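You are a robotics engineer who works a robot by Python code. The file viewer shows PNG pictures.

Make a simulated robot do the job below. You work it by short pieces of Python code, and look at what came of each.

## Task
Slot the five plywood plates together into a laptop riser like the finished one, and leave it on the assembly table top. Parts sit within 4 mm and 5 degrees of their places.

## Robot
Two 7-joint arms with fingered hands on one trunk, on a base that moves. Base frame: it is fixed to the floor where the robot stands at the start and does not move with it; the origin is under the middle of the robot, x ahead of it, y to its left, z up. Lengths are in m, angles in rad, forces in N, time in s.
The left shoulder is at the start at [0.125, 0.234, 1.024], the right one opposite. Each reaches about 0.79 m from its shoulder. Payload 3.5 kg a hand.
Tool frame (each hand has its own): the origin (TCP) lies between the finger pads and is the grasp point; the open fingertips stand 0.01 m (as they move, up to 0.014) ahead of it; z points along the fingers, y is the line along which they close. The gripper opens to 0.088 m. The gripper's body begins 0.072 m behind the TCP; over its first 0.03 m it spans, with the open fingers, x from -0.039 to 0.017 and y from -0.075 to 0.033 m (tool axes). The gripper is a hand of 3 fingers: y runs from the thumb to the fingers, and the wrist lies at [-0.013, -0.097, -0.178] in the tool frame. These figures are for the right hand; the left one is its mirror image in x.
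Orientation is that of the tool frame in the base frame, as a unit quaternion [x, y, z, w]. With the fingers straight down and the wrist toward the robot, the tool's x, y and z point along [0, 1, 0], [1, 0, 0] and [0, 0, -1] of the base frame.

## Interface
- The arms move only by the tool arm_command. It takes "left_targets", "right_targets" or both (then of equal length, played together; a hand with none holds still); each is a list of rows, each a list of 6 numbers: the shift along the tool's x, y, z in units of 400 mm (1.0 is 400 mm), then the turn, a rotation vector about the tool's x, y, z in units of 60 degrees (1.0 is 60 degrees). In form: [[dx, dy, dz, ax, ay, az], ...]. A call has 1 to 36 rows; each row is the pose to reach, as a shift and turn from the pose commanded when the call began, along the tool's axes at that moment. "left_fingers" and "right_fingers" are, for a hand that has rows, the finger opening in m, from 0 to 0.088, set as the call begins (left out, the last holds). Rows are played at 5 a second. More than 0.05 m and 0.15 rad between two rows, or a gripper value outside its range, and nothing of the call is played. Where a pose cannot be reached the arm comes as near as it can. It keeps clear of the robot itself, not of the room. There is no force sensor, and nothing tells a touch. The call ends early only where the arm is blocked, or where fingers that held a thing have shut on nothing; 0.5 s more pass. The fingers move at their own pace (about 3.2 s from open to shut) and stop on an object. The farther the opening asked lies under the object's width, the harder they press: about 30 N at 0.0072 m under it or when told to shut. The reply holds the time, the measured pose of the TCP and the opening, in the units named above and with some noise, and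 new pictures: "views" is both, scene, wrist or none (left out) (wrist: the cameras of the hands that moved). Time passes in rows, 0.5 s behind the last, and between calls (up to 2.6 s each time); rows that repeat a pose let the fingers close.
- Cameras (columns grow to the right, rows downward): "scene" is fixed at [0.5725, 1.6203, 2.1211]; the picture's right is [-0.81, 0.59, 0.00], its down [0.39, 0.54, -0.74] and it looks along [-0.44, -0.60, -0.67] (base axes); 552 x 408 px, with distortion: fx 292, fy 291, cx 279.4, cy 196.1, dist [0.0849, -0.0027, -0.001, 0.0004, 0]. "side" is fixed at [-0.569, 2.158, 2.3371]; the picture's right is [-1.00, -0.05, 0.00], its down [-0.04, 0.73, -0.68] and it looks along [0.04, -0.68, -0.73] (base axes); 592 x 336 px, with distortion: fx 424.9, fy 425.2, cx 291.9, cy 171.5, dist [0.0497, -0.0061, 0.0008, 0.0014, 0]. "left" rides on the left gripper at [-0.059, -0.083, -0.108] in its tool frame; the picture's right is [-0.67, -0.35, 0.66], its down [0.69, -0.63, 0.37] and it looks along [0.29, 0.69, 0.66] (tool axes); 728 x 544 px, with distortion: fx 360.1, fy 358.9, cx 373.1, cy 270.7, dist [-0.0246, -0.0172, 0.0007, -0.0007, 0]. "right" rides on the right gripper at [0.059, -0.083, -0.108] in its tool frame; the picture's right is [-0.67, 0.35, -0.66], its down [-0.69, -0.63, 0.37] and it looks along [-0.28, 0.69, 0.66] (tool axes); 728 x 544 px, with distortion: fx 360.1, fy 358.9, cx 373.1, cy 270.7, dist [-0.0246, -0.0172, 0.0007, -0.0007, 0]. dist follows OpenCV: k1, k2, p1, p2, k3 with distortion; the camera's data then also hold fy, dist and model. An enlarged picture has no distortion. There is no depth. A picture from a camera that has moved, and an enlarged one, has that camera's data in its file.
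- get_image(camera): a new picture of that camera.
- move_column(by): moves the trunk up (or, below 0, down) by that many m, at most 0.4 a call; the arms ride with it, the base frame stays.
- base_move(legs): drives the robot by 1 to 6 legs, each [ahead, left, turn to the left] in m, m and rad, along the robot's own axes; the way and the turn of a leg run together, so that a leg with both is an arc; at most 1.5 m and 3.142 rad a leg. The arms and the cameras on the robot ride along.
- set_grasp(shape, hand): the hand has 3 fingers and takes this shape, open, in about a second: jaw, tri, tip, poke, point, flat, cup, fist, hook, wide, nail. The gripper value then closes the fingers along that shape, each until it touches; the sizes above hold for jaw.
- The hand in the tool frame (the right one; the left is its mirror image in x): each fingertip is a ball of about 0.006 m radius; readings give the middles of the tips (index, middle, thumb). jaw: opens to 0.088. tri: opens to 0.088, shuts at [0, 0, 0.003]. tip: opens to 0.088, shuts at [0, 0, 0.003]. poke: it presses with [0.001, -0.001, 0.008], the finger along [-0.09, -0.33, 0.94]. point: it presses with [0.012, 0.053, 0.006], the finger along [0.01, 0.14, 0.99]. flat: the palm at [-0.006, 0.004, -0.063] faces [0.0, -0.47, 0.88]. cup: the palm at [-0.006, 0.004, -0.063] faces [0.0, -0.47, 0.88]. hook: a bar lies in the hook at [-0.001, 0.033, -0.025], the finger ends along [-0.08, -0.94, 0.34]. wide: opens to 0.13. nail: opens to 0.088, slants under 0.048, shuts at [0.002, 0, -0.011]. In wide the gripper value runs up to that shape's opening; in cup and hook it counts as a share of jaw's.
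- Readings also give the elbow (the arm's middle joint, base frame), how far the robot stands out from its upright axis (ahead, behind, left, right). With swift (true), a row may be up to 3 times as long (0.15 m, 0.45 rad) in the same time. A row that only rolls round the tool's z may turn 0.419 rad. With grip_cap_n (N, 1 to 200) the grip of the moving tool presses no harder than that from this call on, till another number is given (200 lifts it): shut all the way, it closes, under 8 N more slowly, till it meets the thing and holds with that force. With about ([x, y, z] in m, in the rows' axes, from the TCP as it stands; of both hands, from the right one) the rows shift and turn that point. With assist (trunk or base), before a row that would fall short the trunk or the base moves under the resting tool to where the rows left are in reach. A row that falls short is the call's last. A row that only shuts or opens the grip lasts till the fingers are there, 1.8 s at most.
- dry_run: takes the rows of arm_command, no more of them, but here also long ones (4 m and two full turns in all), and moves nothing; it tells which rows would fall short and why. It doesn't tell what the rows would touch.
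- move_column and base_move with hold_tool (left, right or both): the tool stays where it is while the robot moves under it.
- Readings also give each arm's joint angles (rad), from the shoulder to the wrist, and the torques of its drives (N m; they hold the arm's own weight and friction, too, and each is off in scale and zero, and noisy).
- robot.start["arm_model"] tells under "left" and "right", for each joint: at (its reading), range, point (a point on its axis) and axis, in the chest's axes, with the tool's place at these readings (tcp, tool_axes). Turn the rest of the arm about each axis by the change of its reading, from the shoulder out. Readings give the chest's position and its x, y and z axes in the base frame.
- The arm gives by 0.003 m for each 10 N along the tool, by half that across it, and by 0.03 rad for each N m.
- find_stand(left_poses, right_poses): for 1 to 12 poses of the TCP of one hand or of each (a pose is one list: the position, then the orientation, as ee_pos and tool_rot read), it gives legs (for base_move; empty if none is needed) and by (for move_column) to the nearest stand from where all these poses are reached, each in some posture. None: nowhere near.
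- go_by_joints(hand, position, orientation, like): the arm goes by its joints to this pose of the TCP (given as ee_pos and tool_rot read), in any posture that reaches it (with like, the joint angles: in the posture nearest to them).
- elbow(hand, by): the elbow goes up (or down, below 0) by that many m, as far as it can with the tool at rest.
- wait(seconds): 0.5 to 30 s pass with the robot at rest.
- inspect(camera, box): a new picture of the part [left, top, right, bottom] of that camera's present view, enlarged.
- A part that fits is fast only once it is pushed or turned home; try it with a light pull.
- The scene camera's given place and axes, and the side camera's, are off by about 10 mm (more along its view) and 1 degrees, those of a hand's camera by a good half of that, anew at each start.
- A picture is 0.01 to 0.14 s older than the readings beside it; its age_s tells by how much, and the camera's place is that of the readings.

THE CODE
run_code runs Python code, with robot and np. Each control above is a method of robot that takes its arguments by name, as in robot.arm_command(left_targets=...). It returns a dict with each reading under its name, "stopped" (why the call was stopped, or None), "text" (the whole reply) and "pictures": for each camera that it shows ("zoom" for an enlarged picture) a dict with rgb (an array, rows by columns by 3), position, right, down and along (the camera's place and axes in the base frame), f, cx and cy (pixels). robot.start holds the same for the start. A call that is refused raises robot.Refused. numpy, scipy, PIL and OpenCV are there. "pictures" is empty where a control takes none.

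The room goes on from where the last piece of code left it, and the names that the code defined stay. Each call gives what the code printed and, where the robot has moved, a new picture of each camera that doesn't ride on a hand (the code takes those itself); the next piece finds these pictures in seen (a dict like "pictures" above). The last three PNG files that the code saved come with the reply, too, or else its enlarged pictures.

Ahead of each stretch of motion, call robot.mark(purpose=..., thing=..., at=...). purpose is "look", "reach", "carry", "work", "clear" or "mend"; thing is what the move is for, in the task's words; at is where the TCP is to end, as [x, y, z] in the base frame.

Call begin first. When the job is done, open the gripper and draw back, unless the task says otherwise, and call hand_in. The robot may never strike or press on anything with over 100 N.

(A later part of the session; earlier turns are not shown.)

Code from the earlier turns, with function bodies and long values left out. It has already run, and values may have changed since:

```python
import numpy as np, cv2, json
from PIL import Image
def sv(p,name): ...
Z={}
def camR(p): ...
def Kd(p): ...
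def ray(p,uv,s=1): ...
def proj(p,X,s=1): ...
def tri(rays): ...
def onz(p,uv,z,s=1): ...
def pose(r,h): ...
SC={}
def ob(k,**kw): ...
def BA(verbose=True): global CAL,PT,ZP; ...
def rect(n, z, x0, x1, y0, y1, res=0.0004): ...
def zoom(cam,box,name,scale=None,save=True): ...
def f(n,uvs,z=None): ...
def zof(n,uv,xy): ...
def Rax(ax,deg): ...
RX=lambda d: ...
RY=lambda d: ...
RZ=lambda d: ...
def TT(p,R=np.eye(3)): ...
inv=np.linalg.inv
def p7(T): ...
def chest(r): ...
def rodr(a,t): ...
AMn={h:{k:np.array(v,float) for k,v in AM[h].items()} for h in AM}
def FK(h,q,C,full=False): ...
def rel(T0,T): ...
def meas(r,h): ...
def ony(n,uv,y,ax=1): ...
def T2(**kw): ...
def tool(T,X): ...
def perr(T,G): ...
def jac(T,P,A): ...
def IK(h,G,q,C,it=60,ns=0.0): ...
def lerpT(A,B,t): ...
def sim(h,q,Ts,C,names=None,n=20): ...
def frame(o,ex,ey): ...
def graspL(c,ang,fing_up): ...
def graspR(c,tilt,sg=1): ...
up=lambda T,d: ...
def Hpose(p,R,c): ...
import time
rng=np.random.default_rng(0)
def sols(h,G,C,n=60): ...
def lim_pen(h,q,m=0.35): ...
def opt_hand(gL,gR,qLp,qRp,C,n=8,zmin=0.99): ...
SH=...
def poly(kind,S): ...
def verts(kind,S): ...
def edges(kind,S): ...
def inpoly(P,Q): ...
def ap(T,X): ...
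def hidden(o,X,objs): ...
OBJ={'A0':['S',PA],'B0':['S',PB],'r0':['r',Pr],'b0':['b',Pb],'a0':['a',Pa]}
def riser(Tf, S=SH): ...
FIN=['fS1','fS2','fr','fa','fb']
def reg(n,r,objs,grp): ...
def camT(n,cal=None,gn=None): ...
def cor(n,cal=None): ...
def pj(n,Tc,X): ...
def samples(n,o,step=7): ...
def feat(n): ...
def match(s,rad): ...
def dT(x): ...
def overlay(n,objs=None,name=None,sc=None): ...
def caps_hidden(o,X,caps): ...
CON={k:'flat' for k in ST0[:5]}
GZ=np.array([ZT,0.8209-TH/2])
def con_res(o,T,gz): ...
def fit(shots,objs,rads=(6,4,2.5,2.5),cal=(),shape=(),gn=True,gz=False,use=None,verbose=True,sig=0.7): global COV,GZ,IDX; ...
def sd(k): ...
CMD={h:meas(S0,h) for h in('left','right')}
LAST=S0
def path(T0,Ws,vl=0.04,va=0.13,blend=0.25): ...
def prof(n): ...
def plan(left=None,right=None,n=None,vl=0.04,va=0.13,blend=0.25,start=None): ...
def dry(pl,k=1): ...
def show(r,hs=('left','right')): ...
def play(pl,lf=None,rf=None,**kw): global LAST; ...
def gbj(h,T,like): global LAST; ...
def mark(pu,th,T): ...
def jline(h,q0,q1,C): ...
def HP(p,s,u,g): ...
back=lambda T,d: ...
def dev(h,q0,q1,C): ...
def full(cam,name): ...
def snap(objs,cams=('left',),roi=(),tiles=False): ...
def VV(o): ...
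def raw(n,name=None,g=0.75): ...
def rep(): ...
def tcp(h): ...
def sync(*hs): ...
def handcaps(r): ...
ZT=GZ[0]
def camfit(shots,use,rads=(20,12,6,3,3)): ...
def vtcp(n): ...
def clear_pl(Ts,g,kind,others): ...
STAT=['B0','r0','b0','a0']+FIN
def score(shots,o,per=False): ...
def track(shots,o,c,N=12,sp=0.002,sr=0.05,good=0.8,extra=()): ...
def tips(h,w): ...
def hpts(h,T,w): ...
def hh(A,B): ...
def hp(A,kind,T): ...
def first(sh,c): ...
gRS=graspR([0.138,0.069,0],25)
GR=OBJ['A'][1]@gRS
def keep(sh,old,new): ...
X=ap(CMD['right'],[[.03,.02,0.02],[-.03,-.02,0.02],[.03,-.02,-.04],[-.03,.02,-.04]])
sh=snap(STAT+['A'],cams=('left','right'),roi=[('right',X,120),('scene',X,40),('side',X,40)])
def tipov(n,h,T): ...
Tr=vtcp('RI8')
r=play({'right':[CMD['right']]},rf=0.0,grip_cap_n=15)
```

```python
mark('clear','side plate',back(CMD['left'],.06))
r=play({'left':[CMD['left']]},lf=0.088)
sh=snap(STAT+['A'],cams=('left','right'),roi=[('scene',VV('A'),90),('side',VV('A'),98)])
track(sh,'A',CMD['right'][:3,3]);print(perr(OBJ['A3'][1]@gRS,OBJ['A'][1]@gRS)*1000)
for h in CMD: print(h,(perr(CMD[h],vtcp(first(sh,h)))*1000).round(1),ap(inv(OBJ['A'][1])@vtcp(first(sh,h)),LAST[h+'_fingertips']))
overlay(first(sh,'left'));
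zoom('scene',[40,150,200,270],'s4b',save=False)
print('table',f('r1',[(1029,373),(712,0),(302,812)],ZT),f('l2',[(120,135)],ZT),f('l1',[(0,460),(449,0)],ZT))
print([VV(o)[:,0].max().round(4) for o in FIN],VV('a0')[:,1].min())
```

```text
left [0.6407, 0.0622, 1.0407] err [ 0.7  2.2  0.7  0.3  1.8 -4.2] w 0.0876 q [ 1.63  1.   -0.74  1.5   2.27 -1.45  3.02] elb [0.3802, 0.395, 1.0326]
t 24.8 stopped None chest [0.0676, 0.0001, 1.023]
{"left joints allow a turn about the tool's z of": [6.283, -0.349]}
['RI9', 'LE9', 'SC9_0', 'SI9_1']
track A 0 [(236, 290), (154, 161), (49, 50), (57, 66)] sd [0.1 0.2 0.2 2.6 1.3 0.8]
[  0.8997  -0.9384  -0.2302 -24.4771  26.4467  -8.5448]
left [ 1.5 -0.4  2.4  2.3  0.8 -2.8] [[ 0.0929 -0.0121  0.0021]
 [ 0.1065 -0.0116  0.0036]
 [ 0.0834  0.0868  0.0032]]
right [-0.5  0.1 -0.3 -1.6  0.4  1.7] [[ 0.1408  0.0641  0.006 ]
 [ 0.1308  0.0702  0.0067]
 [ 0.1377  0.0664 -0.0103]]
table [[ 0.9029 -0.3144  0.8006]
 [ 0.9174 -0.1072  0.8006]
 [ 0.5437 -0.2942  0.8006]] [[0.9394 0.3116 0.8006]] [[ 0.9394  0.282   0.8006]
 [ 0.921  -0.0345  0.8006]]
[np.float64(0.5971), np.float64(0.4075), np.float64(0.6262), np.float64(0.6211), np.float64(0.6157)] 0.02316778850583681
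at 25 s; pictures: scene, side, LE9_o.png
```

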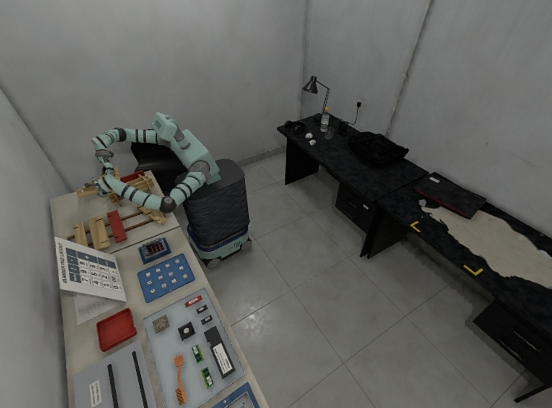

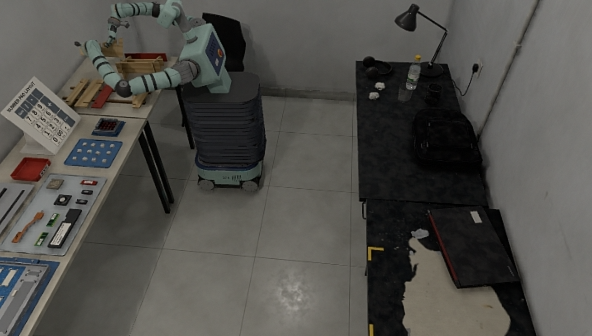

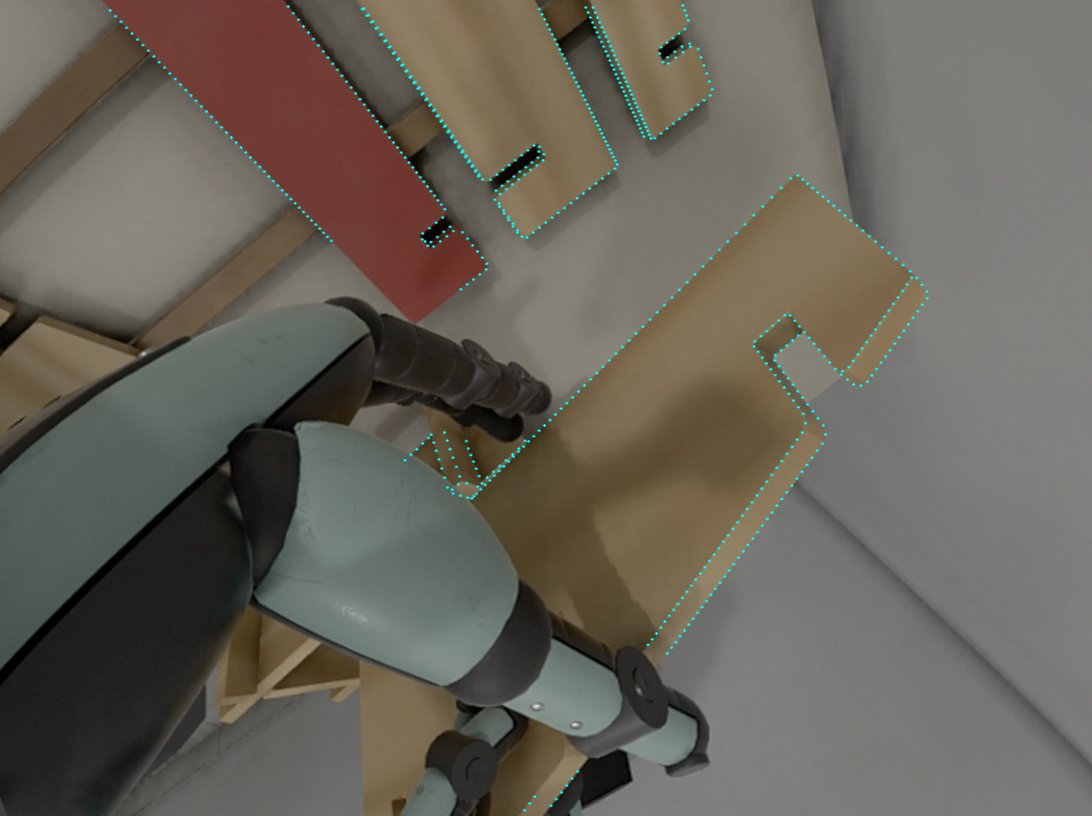

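```python
ZT=GZ[0];YC=-0.145;X0=0.868
F2=frame([X0,YC+SH['sp'],ZT],[-1,0,0],[0,0,1]);F1=frame([X0,YC-SH['sp'],ZT],[-1,0,0],[0,0,1])
gR=inv(OBJ['A'][1])@CMD['right']
PB=OBJ['B0'][1];gLB=graspL([0.0935,0.0360,0.0035],11,True)@TT([0,0,0],RY(15));GB=PB@gLB
print(ap(gLB,tips('left',.07)))
WL=[back(CMD['left'],.07),up(GB,.15),up(GB,.045)]
WR=[TT(-0.02*OBJ['A'][1][:3,2])@CMD['right'],up(F2@gR,.16),up(F2@gR,.012)]
pl=plan(left=WL,right=WR);dry(pl);dry(plan(left=WL+[GB]))
clear_pl(pl['right'],gR,'S',FIN+['b0','r0'])
print([int(1000*hh(hpts('left',a,.088),hpts('right',b,.005))) for a,b in zip(pl['left'],pl['right'])],[int(1000*hp(hpts('left',a,.088),'S',b@inv(gR))) for a,b in zip(pl['left'],pl['right'])])
print([int(1000*min(hp(hpts('left',a,.088),*OBJ[o]) for o in FIN)) for a in pl['left']+[GB]],[int(1000*min(hp(hpts('right',a,.005),*OBJ[o]) for o in FIN)) for a in pl['right']])
sim('left',LAST['left_joint angles'],WL+[GB],chest(LAST));sim('right',LAST['right_joint angles'],WR,chest(LAST));
```

```text
[[ 0.0897  0.077  -0.0007]
 [ 0.0764  0.0744  0.0029]
 [ 0.1006 -0.0044  0.0006]]
dry 24 every row is in reach
dry 25 every row is in reach
clear [63, 59, 56, 53, 49, 48, 49, 51, 54, 52, 48, 44, 40, 37, 34, 34, 35, 36, 36, 36, 36, 36, 36, 36]
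minz [172, 171, 170, 169, 168, 166, 165, 164, 162, 158, 153, 147, 140, 131, 121, 109, 96, 82, 68, 54, 39, 25, 15, 12] maxx 0.868 maxy 0.088
[33, 47, 64, 67, 76, 88, 106, 128, 152, 161, 166, 175, 188, 202, 219, 237, 253, 257, 261, 265, 267, 268, 270, 271] [11, 48, 86, 103, 116, 128, 138, 148, 161, 177, 191, 193, 198, 207, 219, 233, 249, 259, 262, 265, 266, 266, 266, 266]
[107, 126, 146, 152, 157, 162, 167, 171, 175, 179, 183, 186, 190, 186, 183, 181, 181, 180, 166, 149, 127, 102, 89, 85, 75] [132, 131, 129, 128, 128, 130, 134, 135, 136, 136, 136, 134, 133, 130, 125, 120, 114, 107, 99, 92, 83, 69, 60, 56]
l 0 [ 1.84  1.31 -1.19  1.56  2.61 -1.22  2.68] err 0.000 marg 0.21 trav 0.6 minz 1.10 q6 1.14 elb [0.33 0.45 1.1 ] wr [0.56 0.29 1.15]
l 1 [ 2.13  1.3  -1.27  2.43  2.28 -2.3   2.43] err 0.000 marg 0.08 trav 1.1 minz 1.10 q6 1.30 elb [0.32 0.43 1.15] wr [0.34 0.14 1.15]
l 2 [ 1.64  1.17 -1.15  2.51  2.05 -2.51  2.67] err 0.003 marg 0.00 trav 0.5 minz 1.00 q6 2.33 elb [0.36 0.43 1.04] wr [0.34 0.14 1.04]
l 3 [ 1.49  1.12 -1.19  2.51  1.87 -2.51  2.67] err 0.003 marg 0.00 trav 0.2 minz 0.95 q6 2.51 elb [0.36 0.43 1.  ] wr [0.34 0.14 1.  ]
r 0 [ 1.89  0.9  -0.95  1.58  2.15 -1.14 -0.72] err 0.000 marg 0.72 trav 0.1 minz 1.09 q6 1.12 elb [ 0.4  -0.35  1.09] wr [ 0.54 -0.12  1.2 ]
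r 1 [ 2.    0.66 -1.06  0.79  2.28 -1.41 -0.76] err 0.000 marg 0.58 trav 0.8 minz 1.09 q6 1.15 elb [ 0.42 -0.27  1.1 ] wr [ 0.66 -0.15  1.19]
r 2 [ 1.73  0.69 -1.1   1.01  2.09 -1.1  -0.86] err 0.000 marg 0.59 trav 0.3 minz 1.01 q6 1.10 elb [ 0.42 -0.3   1.02] wr [ 0.66 -0.15  1.04]
at 25 s; pictures: scene, side
```

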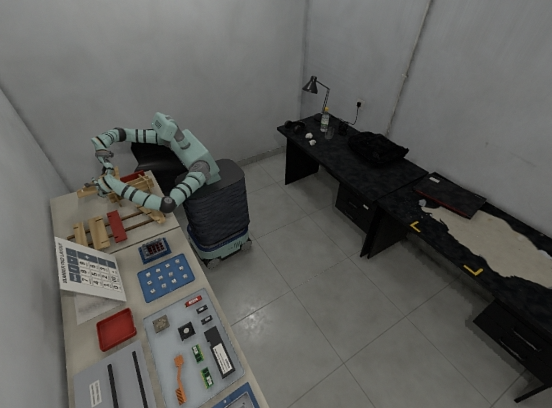

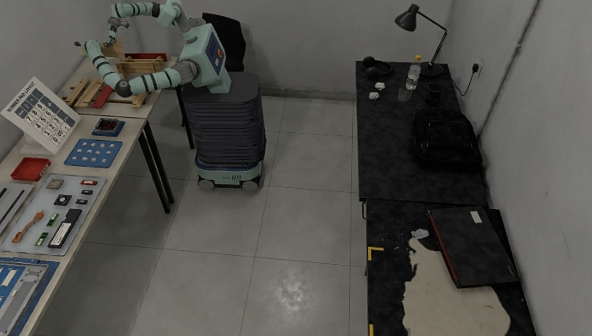

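```python
gLB=graspL([0.099,0.0372,0.0025],11,True)@TT([0,0,0],RY(14));GB=PB@gLB
WL=[back(CMD['left'],.07),up(GB,.15),up(GB,.045)]
pl=plan(left=WL,right=WR);assert dry(pl)
mark('carry','side plate',F2@gR)
play(pl)
OBJ['A']=['S',CMD['right']@inv(gR)];E=OBJ['A'][1].copy()
sh=snap(STAT+['A'],cams=('left','right'),roi=[('scene',VV('A'),90),('side',VV('A'),98),('left',VV('A'),120)])
track(sh,'A',CMD['right'][:3,3]);print(perr(E@gR,OBJ['A'][1]@gR)*1000)
for h in CMD: print(h,(perr(CMD[h],vtcp(first(sh,h)))*1000).round(1))
overlay(first(sh,'right'));overlay(first(sh,'scene'));
```

```text
dry 24 every row is in reach
left [0.4347, 0.1842, 0.8666] err [ 0.4  0.7  2.2  0.3 -0.6  1.7] w 0.0876 q [ 1.6   1.14 -1.08  2.52  2.13 -2.61  2.74] elb [0.3598, 0.4284, 1.0326]
right [0.7303, -0.0473, 0.8821] err [ 0.7  1.8  0.2 -2.5 -3.9  7. ] w 0.0001 q [ 1.74  0.71 -1.11  1.04  2.09 -1.1  -0.85] elb [0.4189, -0.3084, 1.0241]
t 30.2 stopped None chest [0.0684, -0.0004, 1.0211]
{"left joints allow a turn about the tool's z of": [2.443, -0.175], "right joints allow a turn about the tool's z of": [0.524, -0.524]}
['LE10', 'RI10', 'SC10_0', 'SI10_1']
track A 0 [(0, 0), (240, 296), (118, 141), (114, 118)] sd [0.1 0.2 0.2 2.5 1.3 0.9]
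[  1.2822  -0.8883   0.4252 -18.09     6.8247  14.3969]
left [ 0.4  1.6  0.4 -1.3 -1.2  2.8]
right [ 0.5 -0.4  0.2 -4.3 -2.7  3.4]
at 30 s; pictures: scene, side, RI10_o.png, SC10_0_o.png
```

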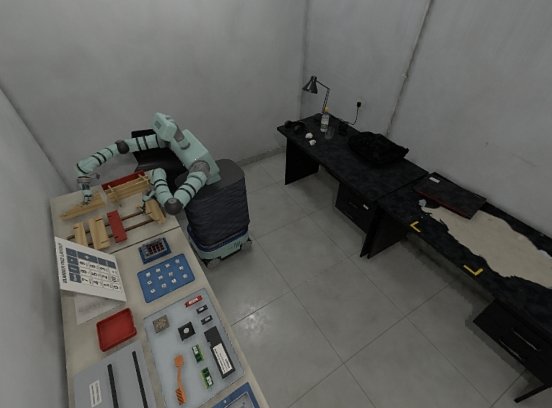

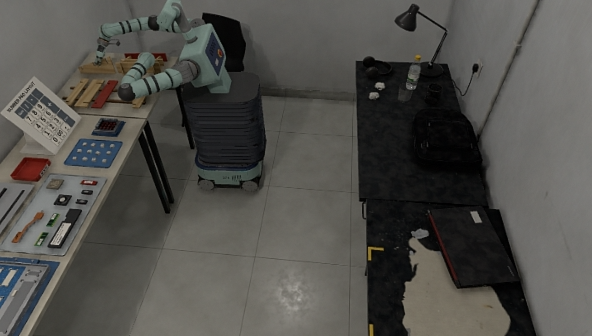

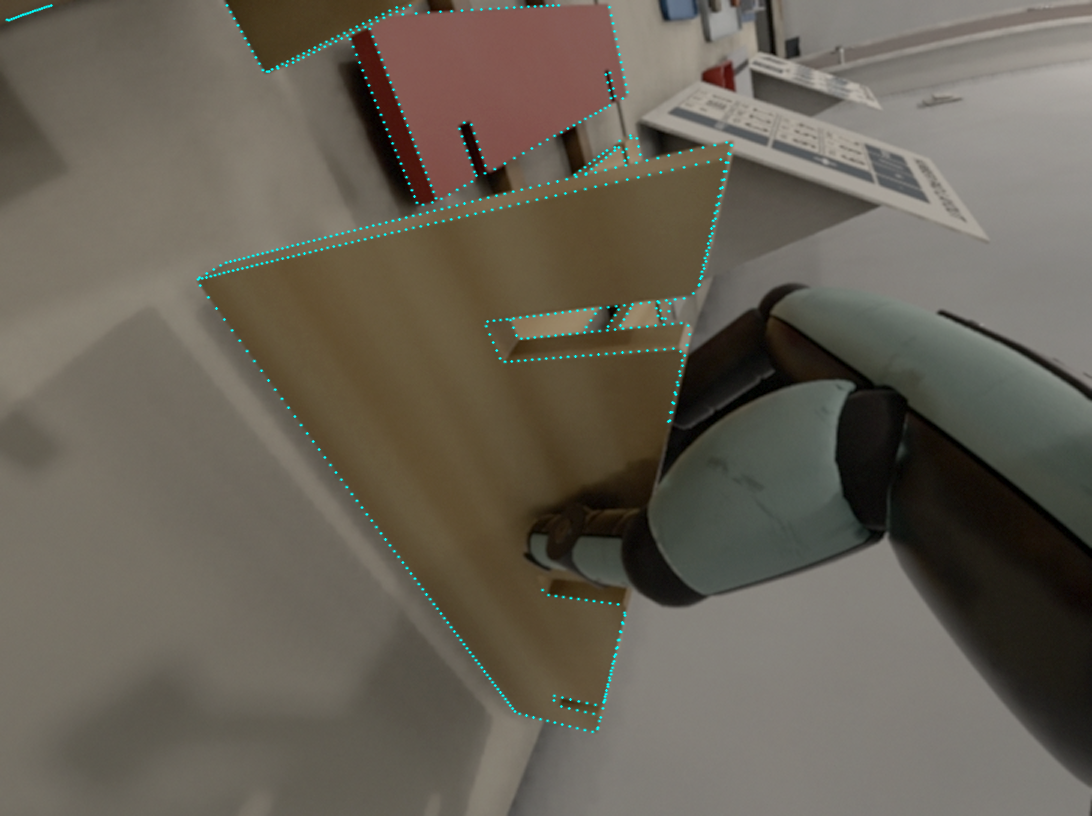

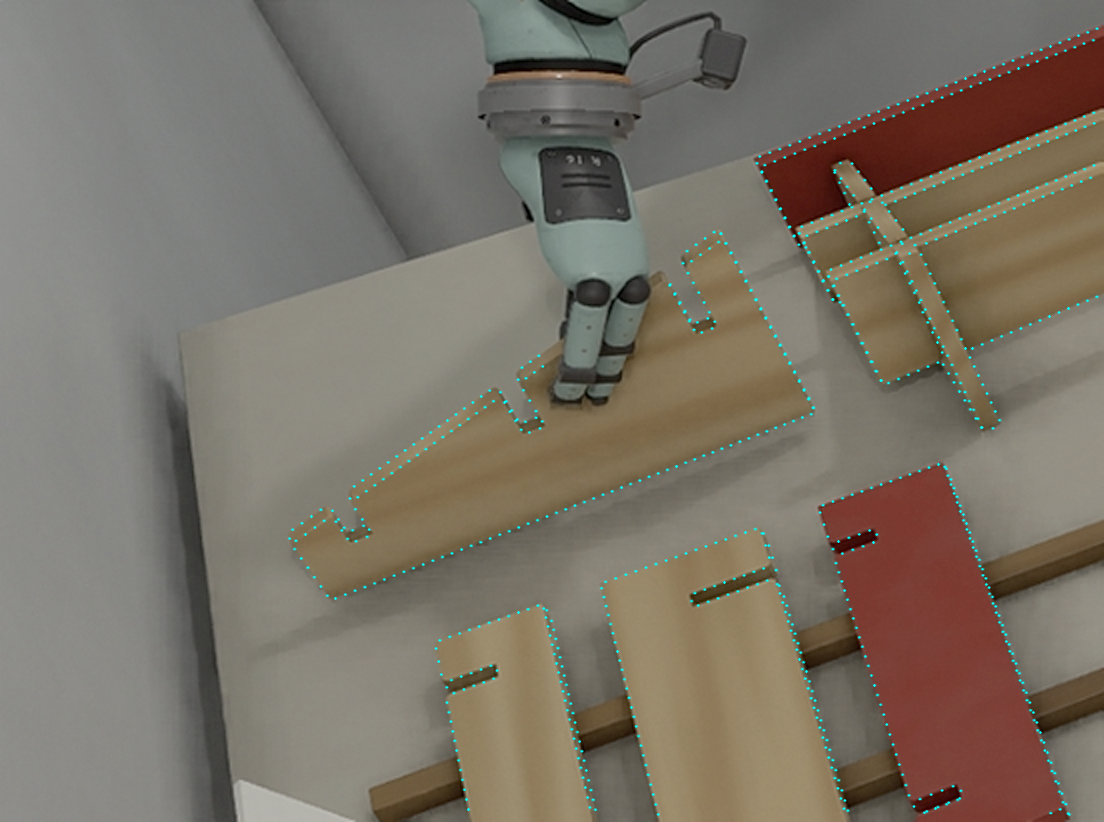

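```python
keep(sh,'A','A4')
gR=inv(OBJ['A'][1])@CMD['right']
play(plan(right=[up(F2@gR,-0.001)],n=4))
OBJ['A']=['S',F2.copy()]
sh=snap(STAT+['A'],cams=('right',),roi=[('scene',VV('A'),90),('side',VV('A'),98)])
track(sh,'A',CMD['right'][:3,3]);cS=TT([.11,0,0]);print(perr(F2@cS,OBJ['A'][1]@cS)*1000,(perr(CMD['right'],vtcp(first(sh,'right')))*1000).round(1),LAST['right_joint torques'],LAST['right_fingertips'])
overlay(first(sh,'right'));
```

```text
right [0.7286, -0.0461, 0.8685] err [ 0.3  2.1 -0.  -5.2  5.   8.7] w 0.0001 q [ 1.71  0.71 -1.11  1.06  2.06 -1.05 -0.84] elb [0.4182, -0.3111, 1.0161]
t 31.5 stopped None chest [0.0681, -0.0003, 1.0212]
{"right joints allow a turn about the tool's z of": [0.524, -0.524]}
['RI11', 'SC11_0', 'SI11_1']
track A 11 [(221, 302), (111, 143), (99, 114)] sd [0.1 0.2 0.2 2.8 1.3 1. ]
[   0.1837   -0.7636   -0.1364   27.4111    0.1099 -127.63  ] [ 0.3 -0.4  0.2 -5.4  4.1  3.5] [18.06, 3.92, 6.33, 0.2, 0.13, 0.05, 0.11] [[0.0041, 0.0063, 0.0051], [-0.0101, 0.0058, 0.0031], [0.0013, -0.0103, 0.0029]]
at 32 s; pictures: scene, side, RI11_o.png
```

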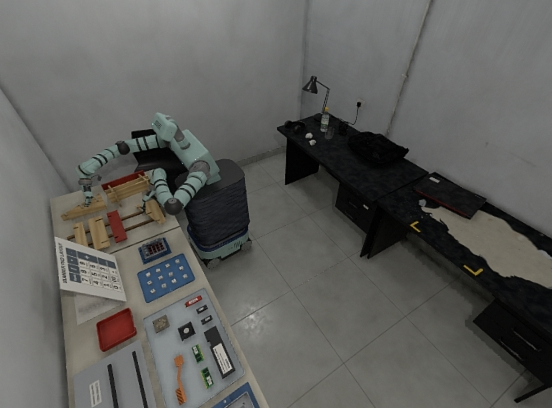

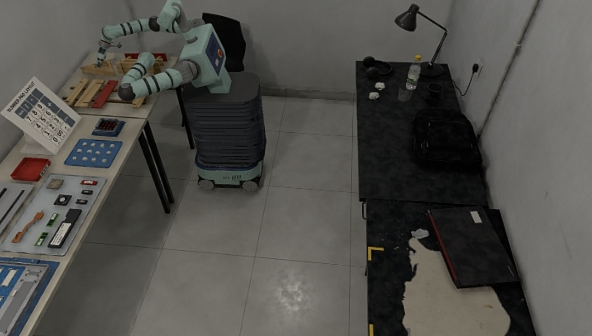

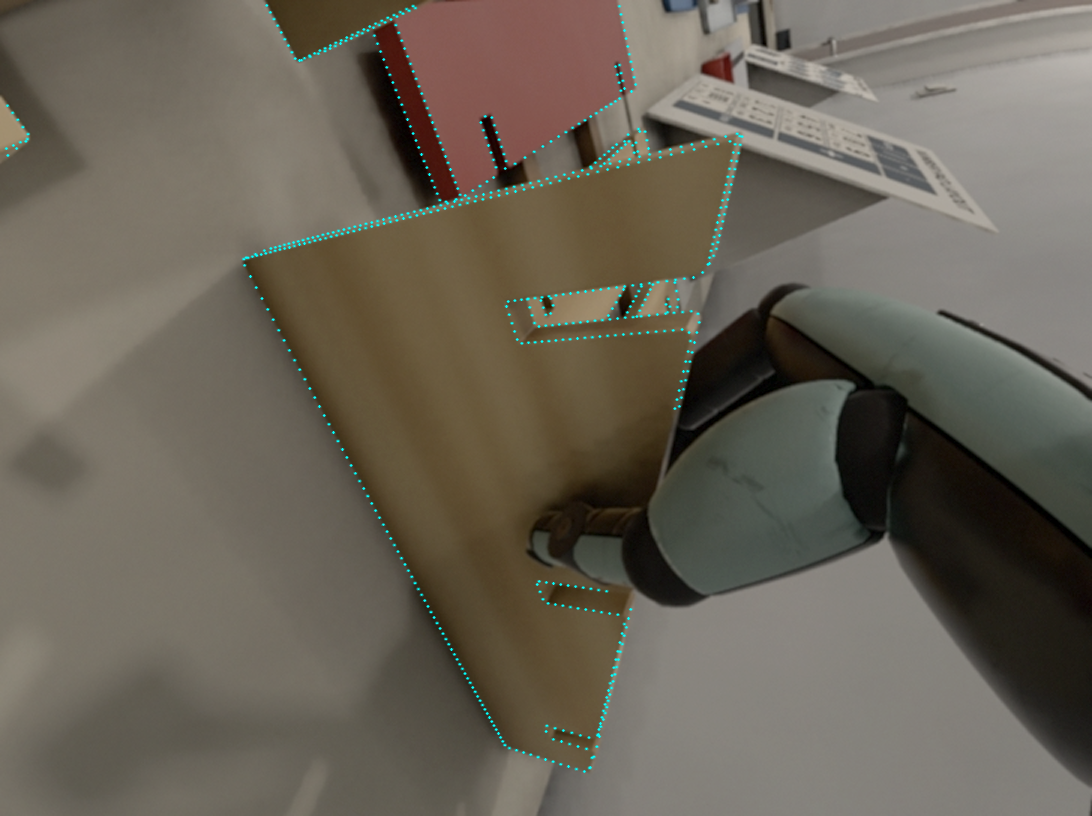

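```python
print(ap(inv(OBJ['A'][1])@vtcp(first(sh,'right')),LAST['right_fingertips']))
def about(T,R,c=None):
    c=T[:3,3] if c is None else np.array(c);return TT(c,R)@TT(-c)@T
def look(o,h='right',ref=None,c=np.eye(4),cams=None,N=4,extra=(),roi=()):
    global sh
    sh=snap(STAT+[o],cams=cams or (h,),roi=[('scene',VV(o),90),('side',VV(o),98)]+list(roi))
    track(sh,o,CMD[h][:3,3],N=N,good=.72,extra=extra)
    if ref is not None: print('plate',(perr(ref@c,OBJ[o][1]@c)*1000).round(1),end=' ')
    print('hand',(perr(CMD[h],vtcp(first(sh,h)))*1000).round(1),'tips',(np.array(LAST[h+'_fingertips'])*1000).round(1).tolist())
Tn=up(about(CMD['right'],RZ(3)),0.002)
mark('mend','side plate',Tn)
play(plan(right=[Tn],n=3))
look('A',ref=F2,c=cS)
```

```text
[[ 0.1419  0.0619  0.0063]
 [ 0.1302  0.0701  0.0073]
 [ 0.1383  0.065  -0.01  ]]
right [0.7292, -0.048, 0.8705] err [ 0.9  0.2 -0.  -0.5  2.1  4.7] w 0.0001 q [ 1.7   0.7  -1.08  1.03  2.11 -1.1  -0.92] elb [0.4178, -0.3074, 1.0094]
t 32.6 stopped None chest [0.0682, -0.0003, 1.0211]
{"right joints allow a turn about the tool's z of": [0.524, -0.524]}
['RI12', 'SC12_0', 'SI12_1']
track A 0 [(241, 297), (105, 139), (107, 121)] sd [0.1 0.2 0.2 2.8 1.3 1. ]
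plate [ -1.8   0.1   0.1 -14.3   0.3   5.4] hand [-0.2 -0.1 -0.2 -2.   1.9  3.3] tips [[6.7, 5.4, 4.2], [-9.0, 5.8, 3.4], [1.2, -11.7, 2.9]]
at 33 s; pictures: scene, side, 167_zoom.png, 168_zoom.png
```

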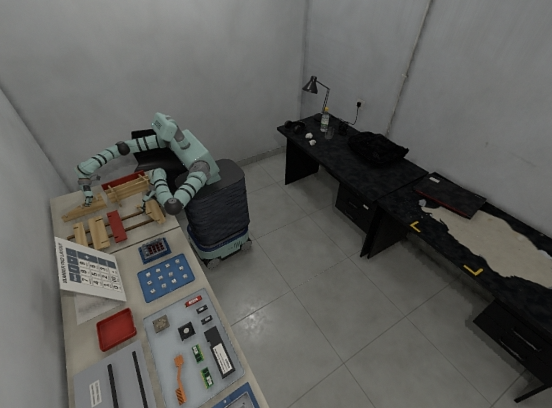

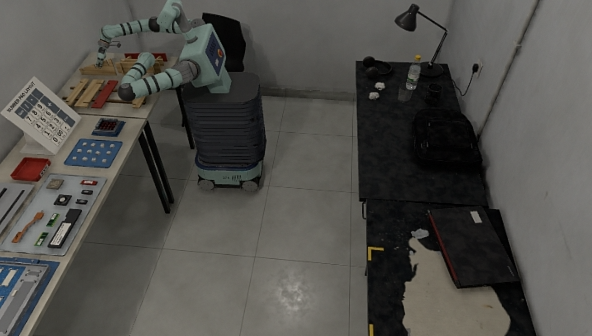

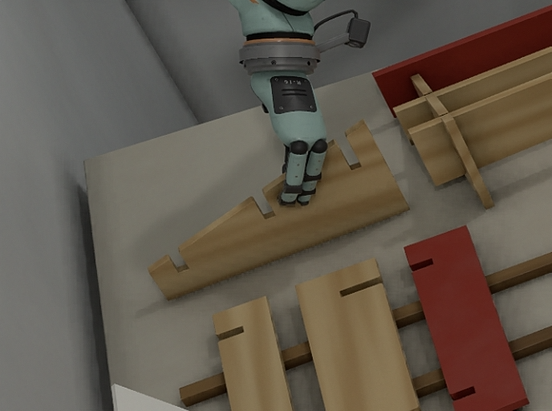

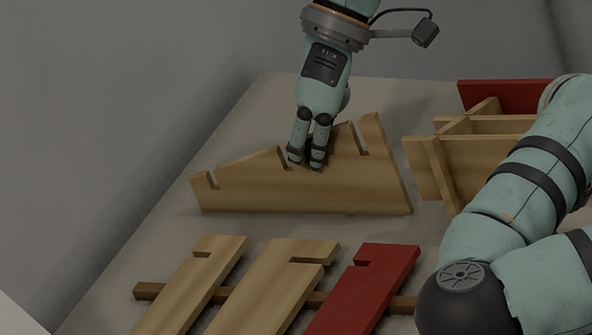

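```python
E=OBJ['A'][1].copy()
mark('clear','side plate',back(CMD['right'],.06))
play({'right':[CMD['right']]},rf=0.034)
look('A',ref=F2,c=cS)
overlay(sh[0]);
```

```text
right [0.7292, -0.048, 0.8707] err [ 0.9  0.2  0.2 -0.5  2.1  4.7] w 0.0346 q [ 1.7   0.7  -1.08  1.03  2.11 -1.1  -0.92] elb [0.4178, -0.3074, 1.0094]
t 34.1 stopped None chest [0.0681, -0.0003, 1.0211]
{"right joints allow a turn about the tool's z of": [0.524, -0.524]}
['RI13', 'SC13_0', 'SI13_1']
track A 0 [(226, 289), (118, 142), (102, 115)] sd [0.1 0.2 0.2 2.9 1.3 1. ]
plate [-1.3  1.2 -0.1  0.4  0.5 -4.3] hand [ 0.1 -0.4 -0.1 -1.5  2.4  4.3] tips [[5.1, 23.5, 3.3], [-9.9, 23.4, 3.3], [0.1, -23.3, 2.0]]
at 34 s; pictures: scene, side, RI13_o.png
```

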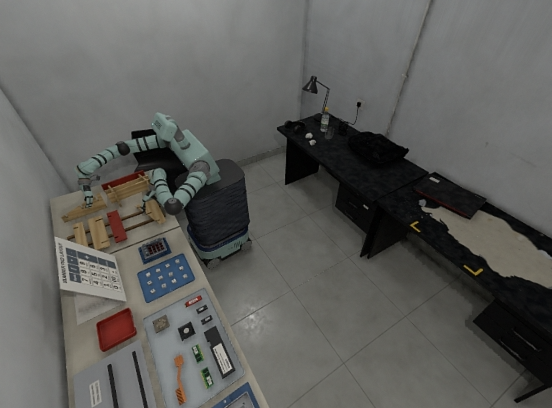

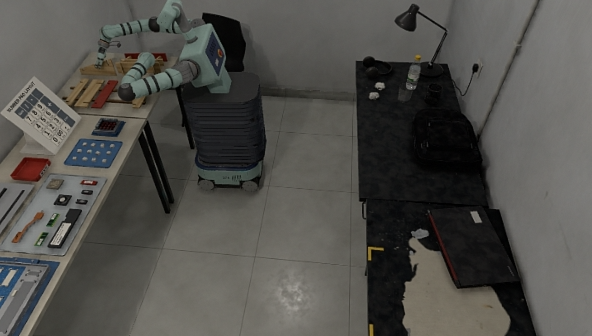

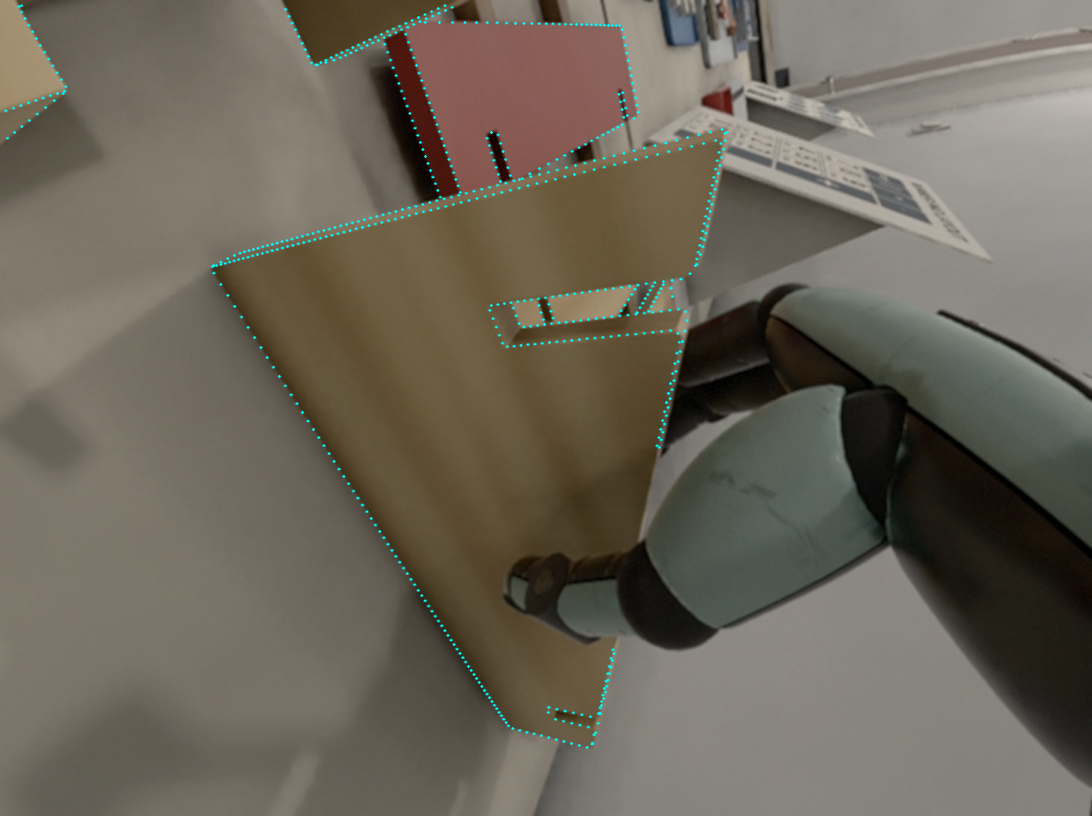

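```python
keep(sh,'A','SA');CON['SA']='stand';STAT=['B0','r0','b0','a0','SA']+FIN
def IK2(h,G,q,C,it=30):
    q=np.array(q,float);rg=AMn[h]['range'];W=np.array([1,1,1,.3,.3,.3]);q=np.clip(q,rg[:,0],rg[:,1])
    for k in range(it):
        T,P,A=FK(h,q,C,True);e=perr(T,G)*W
        if np.linalg.norm(e)<1e-4: break
        J=jac(T,P,A)*W[:,None];free=np.ones(7)
        for _ in range(3):
            Jf=J*free;dq=Jf.T@np.linalg.solve(Jf@Jf.T+1e-4*np.eye(6),e);bad=((q>=rg[:,1]-1e-6)&(dq>0))|((q<=rg[:,0]+1e-6)&(dq<0))
            if not bad.any(): break
            free[bad]=0
        dq*=min(1,0.2/np.abs(dq).max());q=np.clip(q+dq,rg[:,0],rg[:,1])
    T,P,A=FK(h,q,C,True);return q,np.linalg.norm(perr(T,G)*W),P
def simp(h,Ts,q=None,C=None,v=True):
    q=np.array(LAST[h+'_joint angles'] if q is None else q);C=chest(LAST) if C is None else C;rg=AMn[h]['range'];Q=[q];Es=[];Ps=[]
    for T in Ts:
        q,e,P=IK2(h,T,q,C);Q.append(q);Es.append(e);Ps.append(P)
    Q=np.array(Q);Ps=np.array(Ps);o=dict(q=q,err=max(Es),step=np.abs(np.diff(Q,axis=0)).max(),ez=Ps[:,3,2].min(),wz=Ps[:,5,2].min(),marg=min((q-rg[:,0]).min(),(rg[:,1]-q).min()),q6=np.abs(Q[:,5]).min(),P=Ps,e_end=Es[-1])
    if v: print(h[0],len(Ts),q.round(2),{k:round(float(o[k]),3) for k in('err','step','ez','wz','marg','q6')},Ps[-1,3].round(2),Ps[-1,5].round(2))
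    return o
def search(gL,G,gR,qL,qR,TR,C,N=150,lift=.13,c0=(.62,.05,1.07)):
    out=[]
    for i in range(N):
        R=RZ(rng.uniform(-30,100))@RX(rng.uniform(-25,50))@RY(rng.uniform(-35,25))@F2[:3,:3];p=np.array(c0)+rng.uniform(-1,1,3)*[.06,.06,.05]
        H=TT(p,R)@TT(-gL[:3,3])
        a=simp('left',plan(left=[up(G,lift),H@gL],start={'left':G})['left'],qL,C,False)
        if a['err']>.008 or a['ez']<.93 or a['e_end']>.001: continue
        b=simp('right',plan(right=[up(TR,.12),back(H@gR,.08),H@gR],start={'right':TR})['right'],qR,C,False)
        if b['err']>.004: continue
        c=len(a['P'])+.7*len(b['P'])+40*max(0,.25-a['marg'])+40*max(0,.25-b['marg'])+30*max(0,a['step']-.3)+30*max(0,b['step']-.3)+8*abs(R[2,2])
        out.append((c,H,a,b))
    out.sort(key=lambda o:o[0])
    for c,H,a,b in out[:5]: print(round(c,1),(H@gL)[:3,3].round(2),'s',H[:3,0].round(2),'up',H[:3,1].round(2),'\n   ',len(a['P']),a['q'].round(2),round(a['ez'],2),round(a['wz'],2),round(a['step'],2),len(b['P']),b['q'].round(2),round(b['step'],2))
    return out
qB=simp('left',plan(left=[GB])['left'])['q']
t=time.time();out=search(gLB,GB,gRS,qB,LAST['right_joint angles'],CMD['right'],chest(LAST),300);print(time.time()-t,len(out))
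```

```text
l 2 [ 1.4   1.07 -1.07  2.51  1.95 -2.66  2.73] {'err': 0.0, 'step': 0.131, 'ez': 0.977, 'wz': 0.995, 'marg': 0.007, 'q6': 2.608} [0.36 0.43 0.98] [0.34 0.14 1.  ]
40.4 [ 0.68 -0.    1.1 ] s [-0.34 -0.83 -0.43] up [-0.51 -0.23  0.83] 
    22 [ 1.68  0.7  -1.38  1.46 -0.89 -1.53  2.64] 0.95 0.95 0.39 17 [ 1.98  0.76 -0.77  0.98  2.64 -1.89 -1.59] 0.08
40.7 [0.64 0.09 1.07] s [-0.17 -0.84 -0.52] up [-0.24 -0.47  0.85] 
    20 [ 1.65  1.01 -1.45  1.94 -0.54 -1.64  2.2 ] 0.97 0.95 0.43 18 [ 1.95  0.38 -0.36  0.58  2.69 -2.31 -1.56] 0.22
42.5 [0.67 0.01 1.05] s [-0.34 -0.8  -0.5 ] up [-0.38 -0.36  0.85] 
    21 [ 1.59  0.77 -1.37  1.6  -0.87 -1.42  2.44] 0.93 0.92 0.46 16 [ 1.83  0.72 -0.72  0.97  2.71 -1.85 -1.68] 0.09
17.896671295166016 3
at 34 s; pictures: none, as the robot has not moved
```

```python
def apts(P): return np.array([[*(a+(b-a)*t),r] for a,b,r in((P[3],P[5],.05),(P[1],P[3],.055)) for t in np.linspace(0,1,7)])
def aclear(o,objs): 
    A=np.concatenate([apts(P) for P in o['P']]);return min(min(hp(A,*OBJ[b]) for b in objs),(A[:,2]-A[:,3]).min()-0.83)
def search(gL,G,gR,qL,qR,TR,C,N=150,lift=.12,c0=(.63,.03,1.09),yaw=(-30,100),roll=(-25,70),pit=(-35,30),base=F2[:3,:3],TF=None):
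    out=[]
    for i in range(N):
        an=(rng.uniform(*yaw),rng.uniform(*roll),rng.uniform(*pit))
        R=RZ(an[0])@RX(an[1])@RY(an[2])@base;p=np.array(c0)+rng.uniform(-1,1,3)*[.07,.07,.07]
        H=TT(p,R)@TT(-gL[:3,3]);U=up(G,lift);k=rng.uniform(0.1,.5)
        M=TT(lerpT(U,H@gL,1-k)[:3,3],lerpT(U,H@gL,k)[:3,:3])
        a=simp('left',plan(left=[U,M,H@gL],start={'left':G})['left'],qL,C,False)
        if a['err']>.005 or a['e_end']>.001: continue
        a['cl']=aclear(a,FIN+['SA'])
        if a['cl']<.04: continue
        b=simp('right',plan(right=[up(TR,.12),back(H@gR,.08),H@gR],start={'right':TR})['right'],qR,C,False)
        if b['err']>.004: continue
        c=len(a['P'])+.9*len(b['P'])+40*max(0,.25-a['marg'])+40*max(0,.25-b['marg'])+30*max(0,a['step']-.3)+30*max(0,b['step']-.3)+6*abs(R[2,2])
        if TF is not None:
            d=simp('right',plan(right=[up(TF,.1),TF],start={'right':H@gR})['right'],b['q'],C,False)
            if d['err']>.002: continue
            c+=len(d['P'])*.7+30*max(0,d['step']-.3)
        out.append((c,H,a,b,[U,M,H@gL],an))
    out.sort(key=lambda o:o[0])
    for c,H,a,b,_,an in out[:6]: print(round(c,1),(H@gL)[:3,3].round(2),np.round(an),'up',H[:3,1].round(2),'\n   ',len(a['P']),a['q'].round(2),round(a['cl'],2),round(a['step'],2),len(b['P']),b['q'].round(2),round(b['step'],2))
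    return out
t=time.time();out=search(gLB,GB,gRS,qB,LAST['right_joint angles'],CMD['right'],chest(LAST),500);print(time.time()-t,len(out))
```

```text
code46:13: RuntimeWarning: divide by zero encountered in scalar divide
  dq*=min(1,0.2/np.abs(dq).max());q=np.clip(q+dq,rg[:,0],rg[:,1])
36.8 [0.66 0.03 1.12] [-18.  65.  23.] up [ 0.1  -0.91  0.39] 
    17 [ 1.93  0.08  0.71  0.99  1.46 -2.51  0.22] 0.06 0.24 16 [ 1.51  0.93 -0.66  1.61  2.43 -0.42 -0.69] 0.12
38.8 [ 0.62 -0.04  1.14] [-23.  64.  24.] up [ 0.05 -0.92  0.4 ] 
    19 [ 1.97 -0.02  0.64  1.04  1.5  -2.5   0.34] 0.09 0.22 16 [ 1.47  1.21 -0.64  1.82  2.48 -0.34 -0.59] 0.13
39.3 [ 0.65 -0.    1.15] [-13.  39.   1.] up [-0.12 -0.62  0.78] 
    22 [ 1.8   0.09  0.68  1.02  1.74 -2.11 -0.08] 0.07 0.3 15 [ 1.98  1.13 -0.99  1.67  1.93 -0.69 -0.01] 0.13
39.7 [0.63 0.06 1.14] [ 4. 34. 15.] up [ 0.3  -0.51  0.8 ] 
    21 [ 1.55  0.06  0.57  1.62  1.52 -2.03  0.41] 0.05 0.28 15 [ 2.03  0.76 -0.86  1.08  2.66 -1.3  -0.44] 0.09
39.9 [0.57 0.01 1.15] [25. 53.  8.] up [ 0.46 -0.66  0.59] 
    15 [ 1.64 -0.01  0.26  1.87  1.31 -2.42  0.86] 0.07 0.37 15 [ 1.6   0.67 -0.24  1.28  2.73 -1.53 -0.45] 0.21
40.2 [ 0.58 -0.01  1.15] [ -6.  40. -13.] up [-0.28 -0.59  0.75] 
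    22 [ 1.73 -0.15  0.76  1.49  1.87 -2.41  0.13] 0.05 0.26 16 [ 1.96  1.32 -0.96  2.09  1.44 -0.62  0.43] 0.19
39.67789149284363 51
at 34 s; pictures: none, as the robot has not moved
```

```python
c,HB,a,b,WLB,an=out[2]
gRS2=graspR([0.134,0.067,0.002],25)
W2=back(HB@gRS2,.085)
plB=plan(left=WLB,start={'left':GB})
print([int(1000*hp(hpts('right',W2,.034),'S',T@inv(gLB))) for T in plB['left']]);clear_pl(plB['left'],gLB,'S',FIN+['SA','r0'])
print([int(1000*hh(hpts('left',HB@gLB,.088),hpts('right',back(HB@gRS2,d),.034))) for d in(.085,.06,.04,.02,0)])
assert dry(plan(left=[GB]+WLB,blend=0.02))
pl=plan(right=[up(back(CMD['right'],.05),.06),W2]);assert dry(pl)
print([int(1000*hp(hpts('right',T,.034),*OBJ['SA'])) for T in pl['right']])
```

```text
[398, 370, 334, 298, 260, 222, 186, 152, 123, 99, 79, 63, 49, 39, 31, 26, 24, 25, 27, 29, 32, 33]
clear [78, 78, 77, 72, 72, 80, 101, 121, 140, 153, 163, 166, 170, 173, 176, 179, 183, 187, 191, 195, 196, 197]
minz [24, 53, 91, 123, 148, 167, 186, 204, 219, 232, 243, 251, 257, 261, 266, 272, 279, 286, 294, 304, 310, 313] maxx 0.75 maxy 0.284
[62, 40, 25, 14, 5]
dry 23 every row is in reach
dry 12 every row is in reach
[10, 15, 42, 72, 97, 125, 157, 191, 227, 264, 289, 298]
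at 34 s; pictures: scene, side
```

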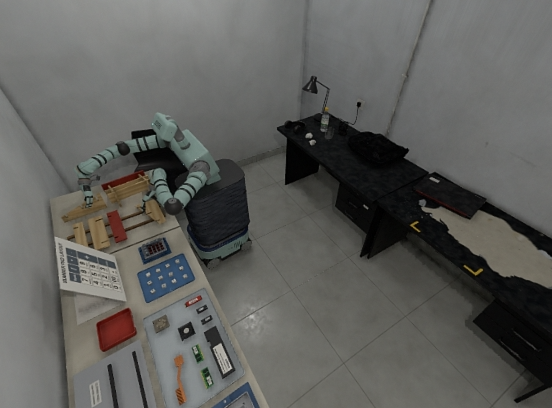

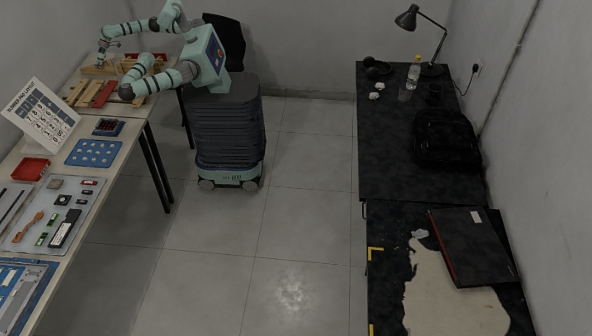

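```python
gLB=graspL([0.0965,0.0367,0.0025],11,True)@TT([0,0,0],RY(14));GB=TT([-0.0004,-0.0014,-0.0004])@PB@gLB
gRS2=graspR([0.140,0.069,0.002],25)
W2=back(HB@gRS2,.11)
pl=plan(left=[GB],right=[up(back(CMD['right'],.05),.06),W2],vl=0.035);assert dry(pl)
mark('reach','side plate',GB)
play(pl)
r=play({'left':[GB]},lf=0.06,grip_cap_n=24)
OBJ['B']=['S',PB.copy()];STAT=['r0','b0','a0','SA']+FIN
look('B','left',PB,cS,cams=('left','right'),roi=[('scene',VV('SA'),90)])
print(ap(inv(OBJ['B'][1])@vtcp(first(sh,'left')),LAST['left_fingertips']))
overlay(first(sh,'left'));overlay(sh[-1]);
```

```text
dry 15 every row is in reach
left [0.4343, 0.1865, 0.8199] err [ 0.8  1.9  0.9  1.8 -1.9  1.5] w 0.0876 q [ 1.5   1.11 -1.18  2.52  1.88 -2.52  2.69] elb [0.3559, 0.4272, 1.0035]
right [0.5462, -0.0649, 1.2495] err [-0.8  2.1 -1.4 -6.  -0.6  0.6] w 0.0347 q [ 2.13  1.3  -0.92  1.71  2.18 -0.89  0.04] elb [0.3174, -0.4254, 1.1607]
t 37.5 stopped None chest [0.0661, -0.0003, 1.023]
{"left joints allow a turn about the tool's z of": [0.0, -0.175], "right joints allow a turn about the tool's z of": [2.269, -1.222]}
left [0.4345, 0.1866, 0.8203] err [ 1.   2.   1.3  0.3 -0.6  1.7] w 0.0745 q [ 1.5   1.11 -1.18  2.52  1.88 -2.52  2.69] elb [0.3596, 0.4275, 1.0047]
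t 38.8 stopped None chest [0.0663, -0.0003, 1.023]
{"left joints allow a turn about the tool's z of": [0.0, -0.175]}
['RI14', 'LE14', 'SC14_0', 'SI14_1', 'SC14_2']
track B 0 [(0, 0), (162, 175), (69, 71), (15, 15), (0, 0)] sd [0.3 0.2 0.3 4.1 2.  1.4]
plate [ 0.6 -0.9 -0.2 -0.6  2.  -8.9] hand [ 0.3  1.1 -0.5 -2.1 -1.8  2.6] tips [[-4.8, 39.9, 4.4], [8.3, 39.8, 4.2], [1.2, -41.0, 4.4]]
[[ 0.0912  0.0756 -0.0035]
 [ 0.0788  0.073  -0.0001]
 [ 0.1018 -0.0048 -0.0023]]
at 39 s; pictures: scene, side, LE14_o.png, SC14_2_o.png
```

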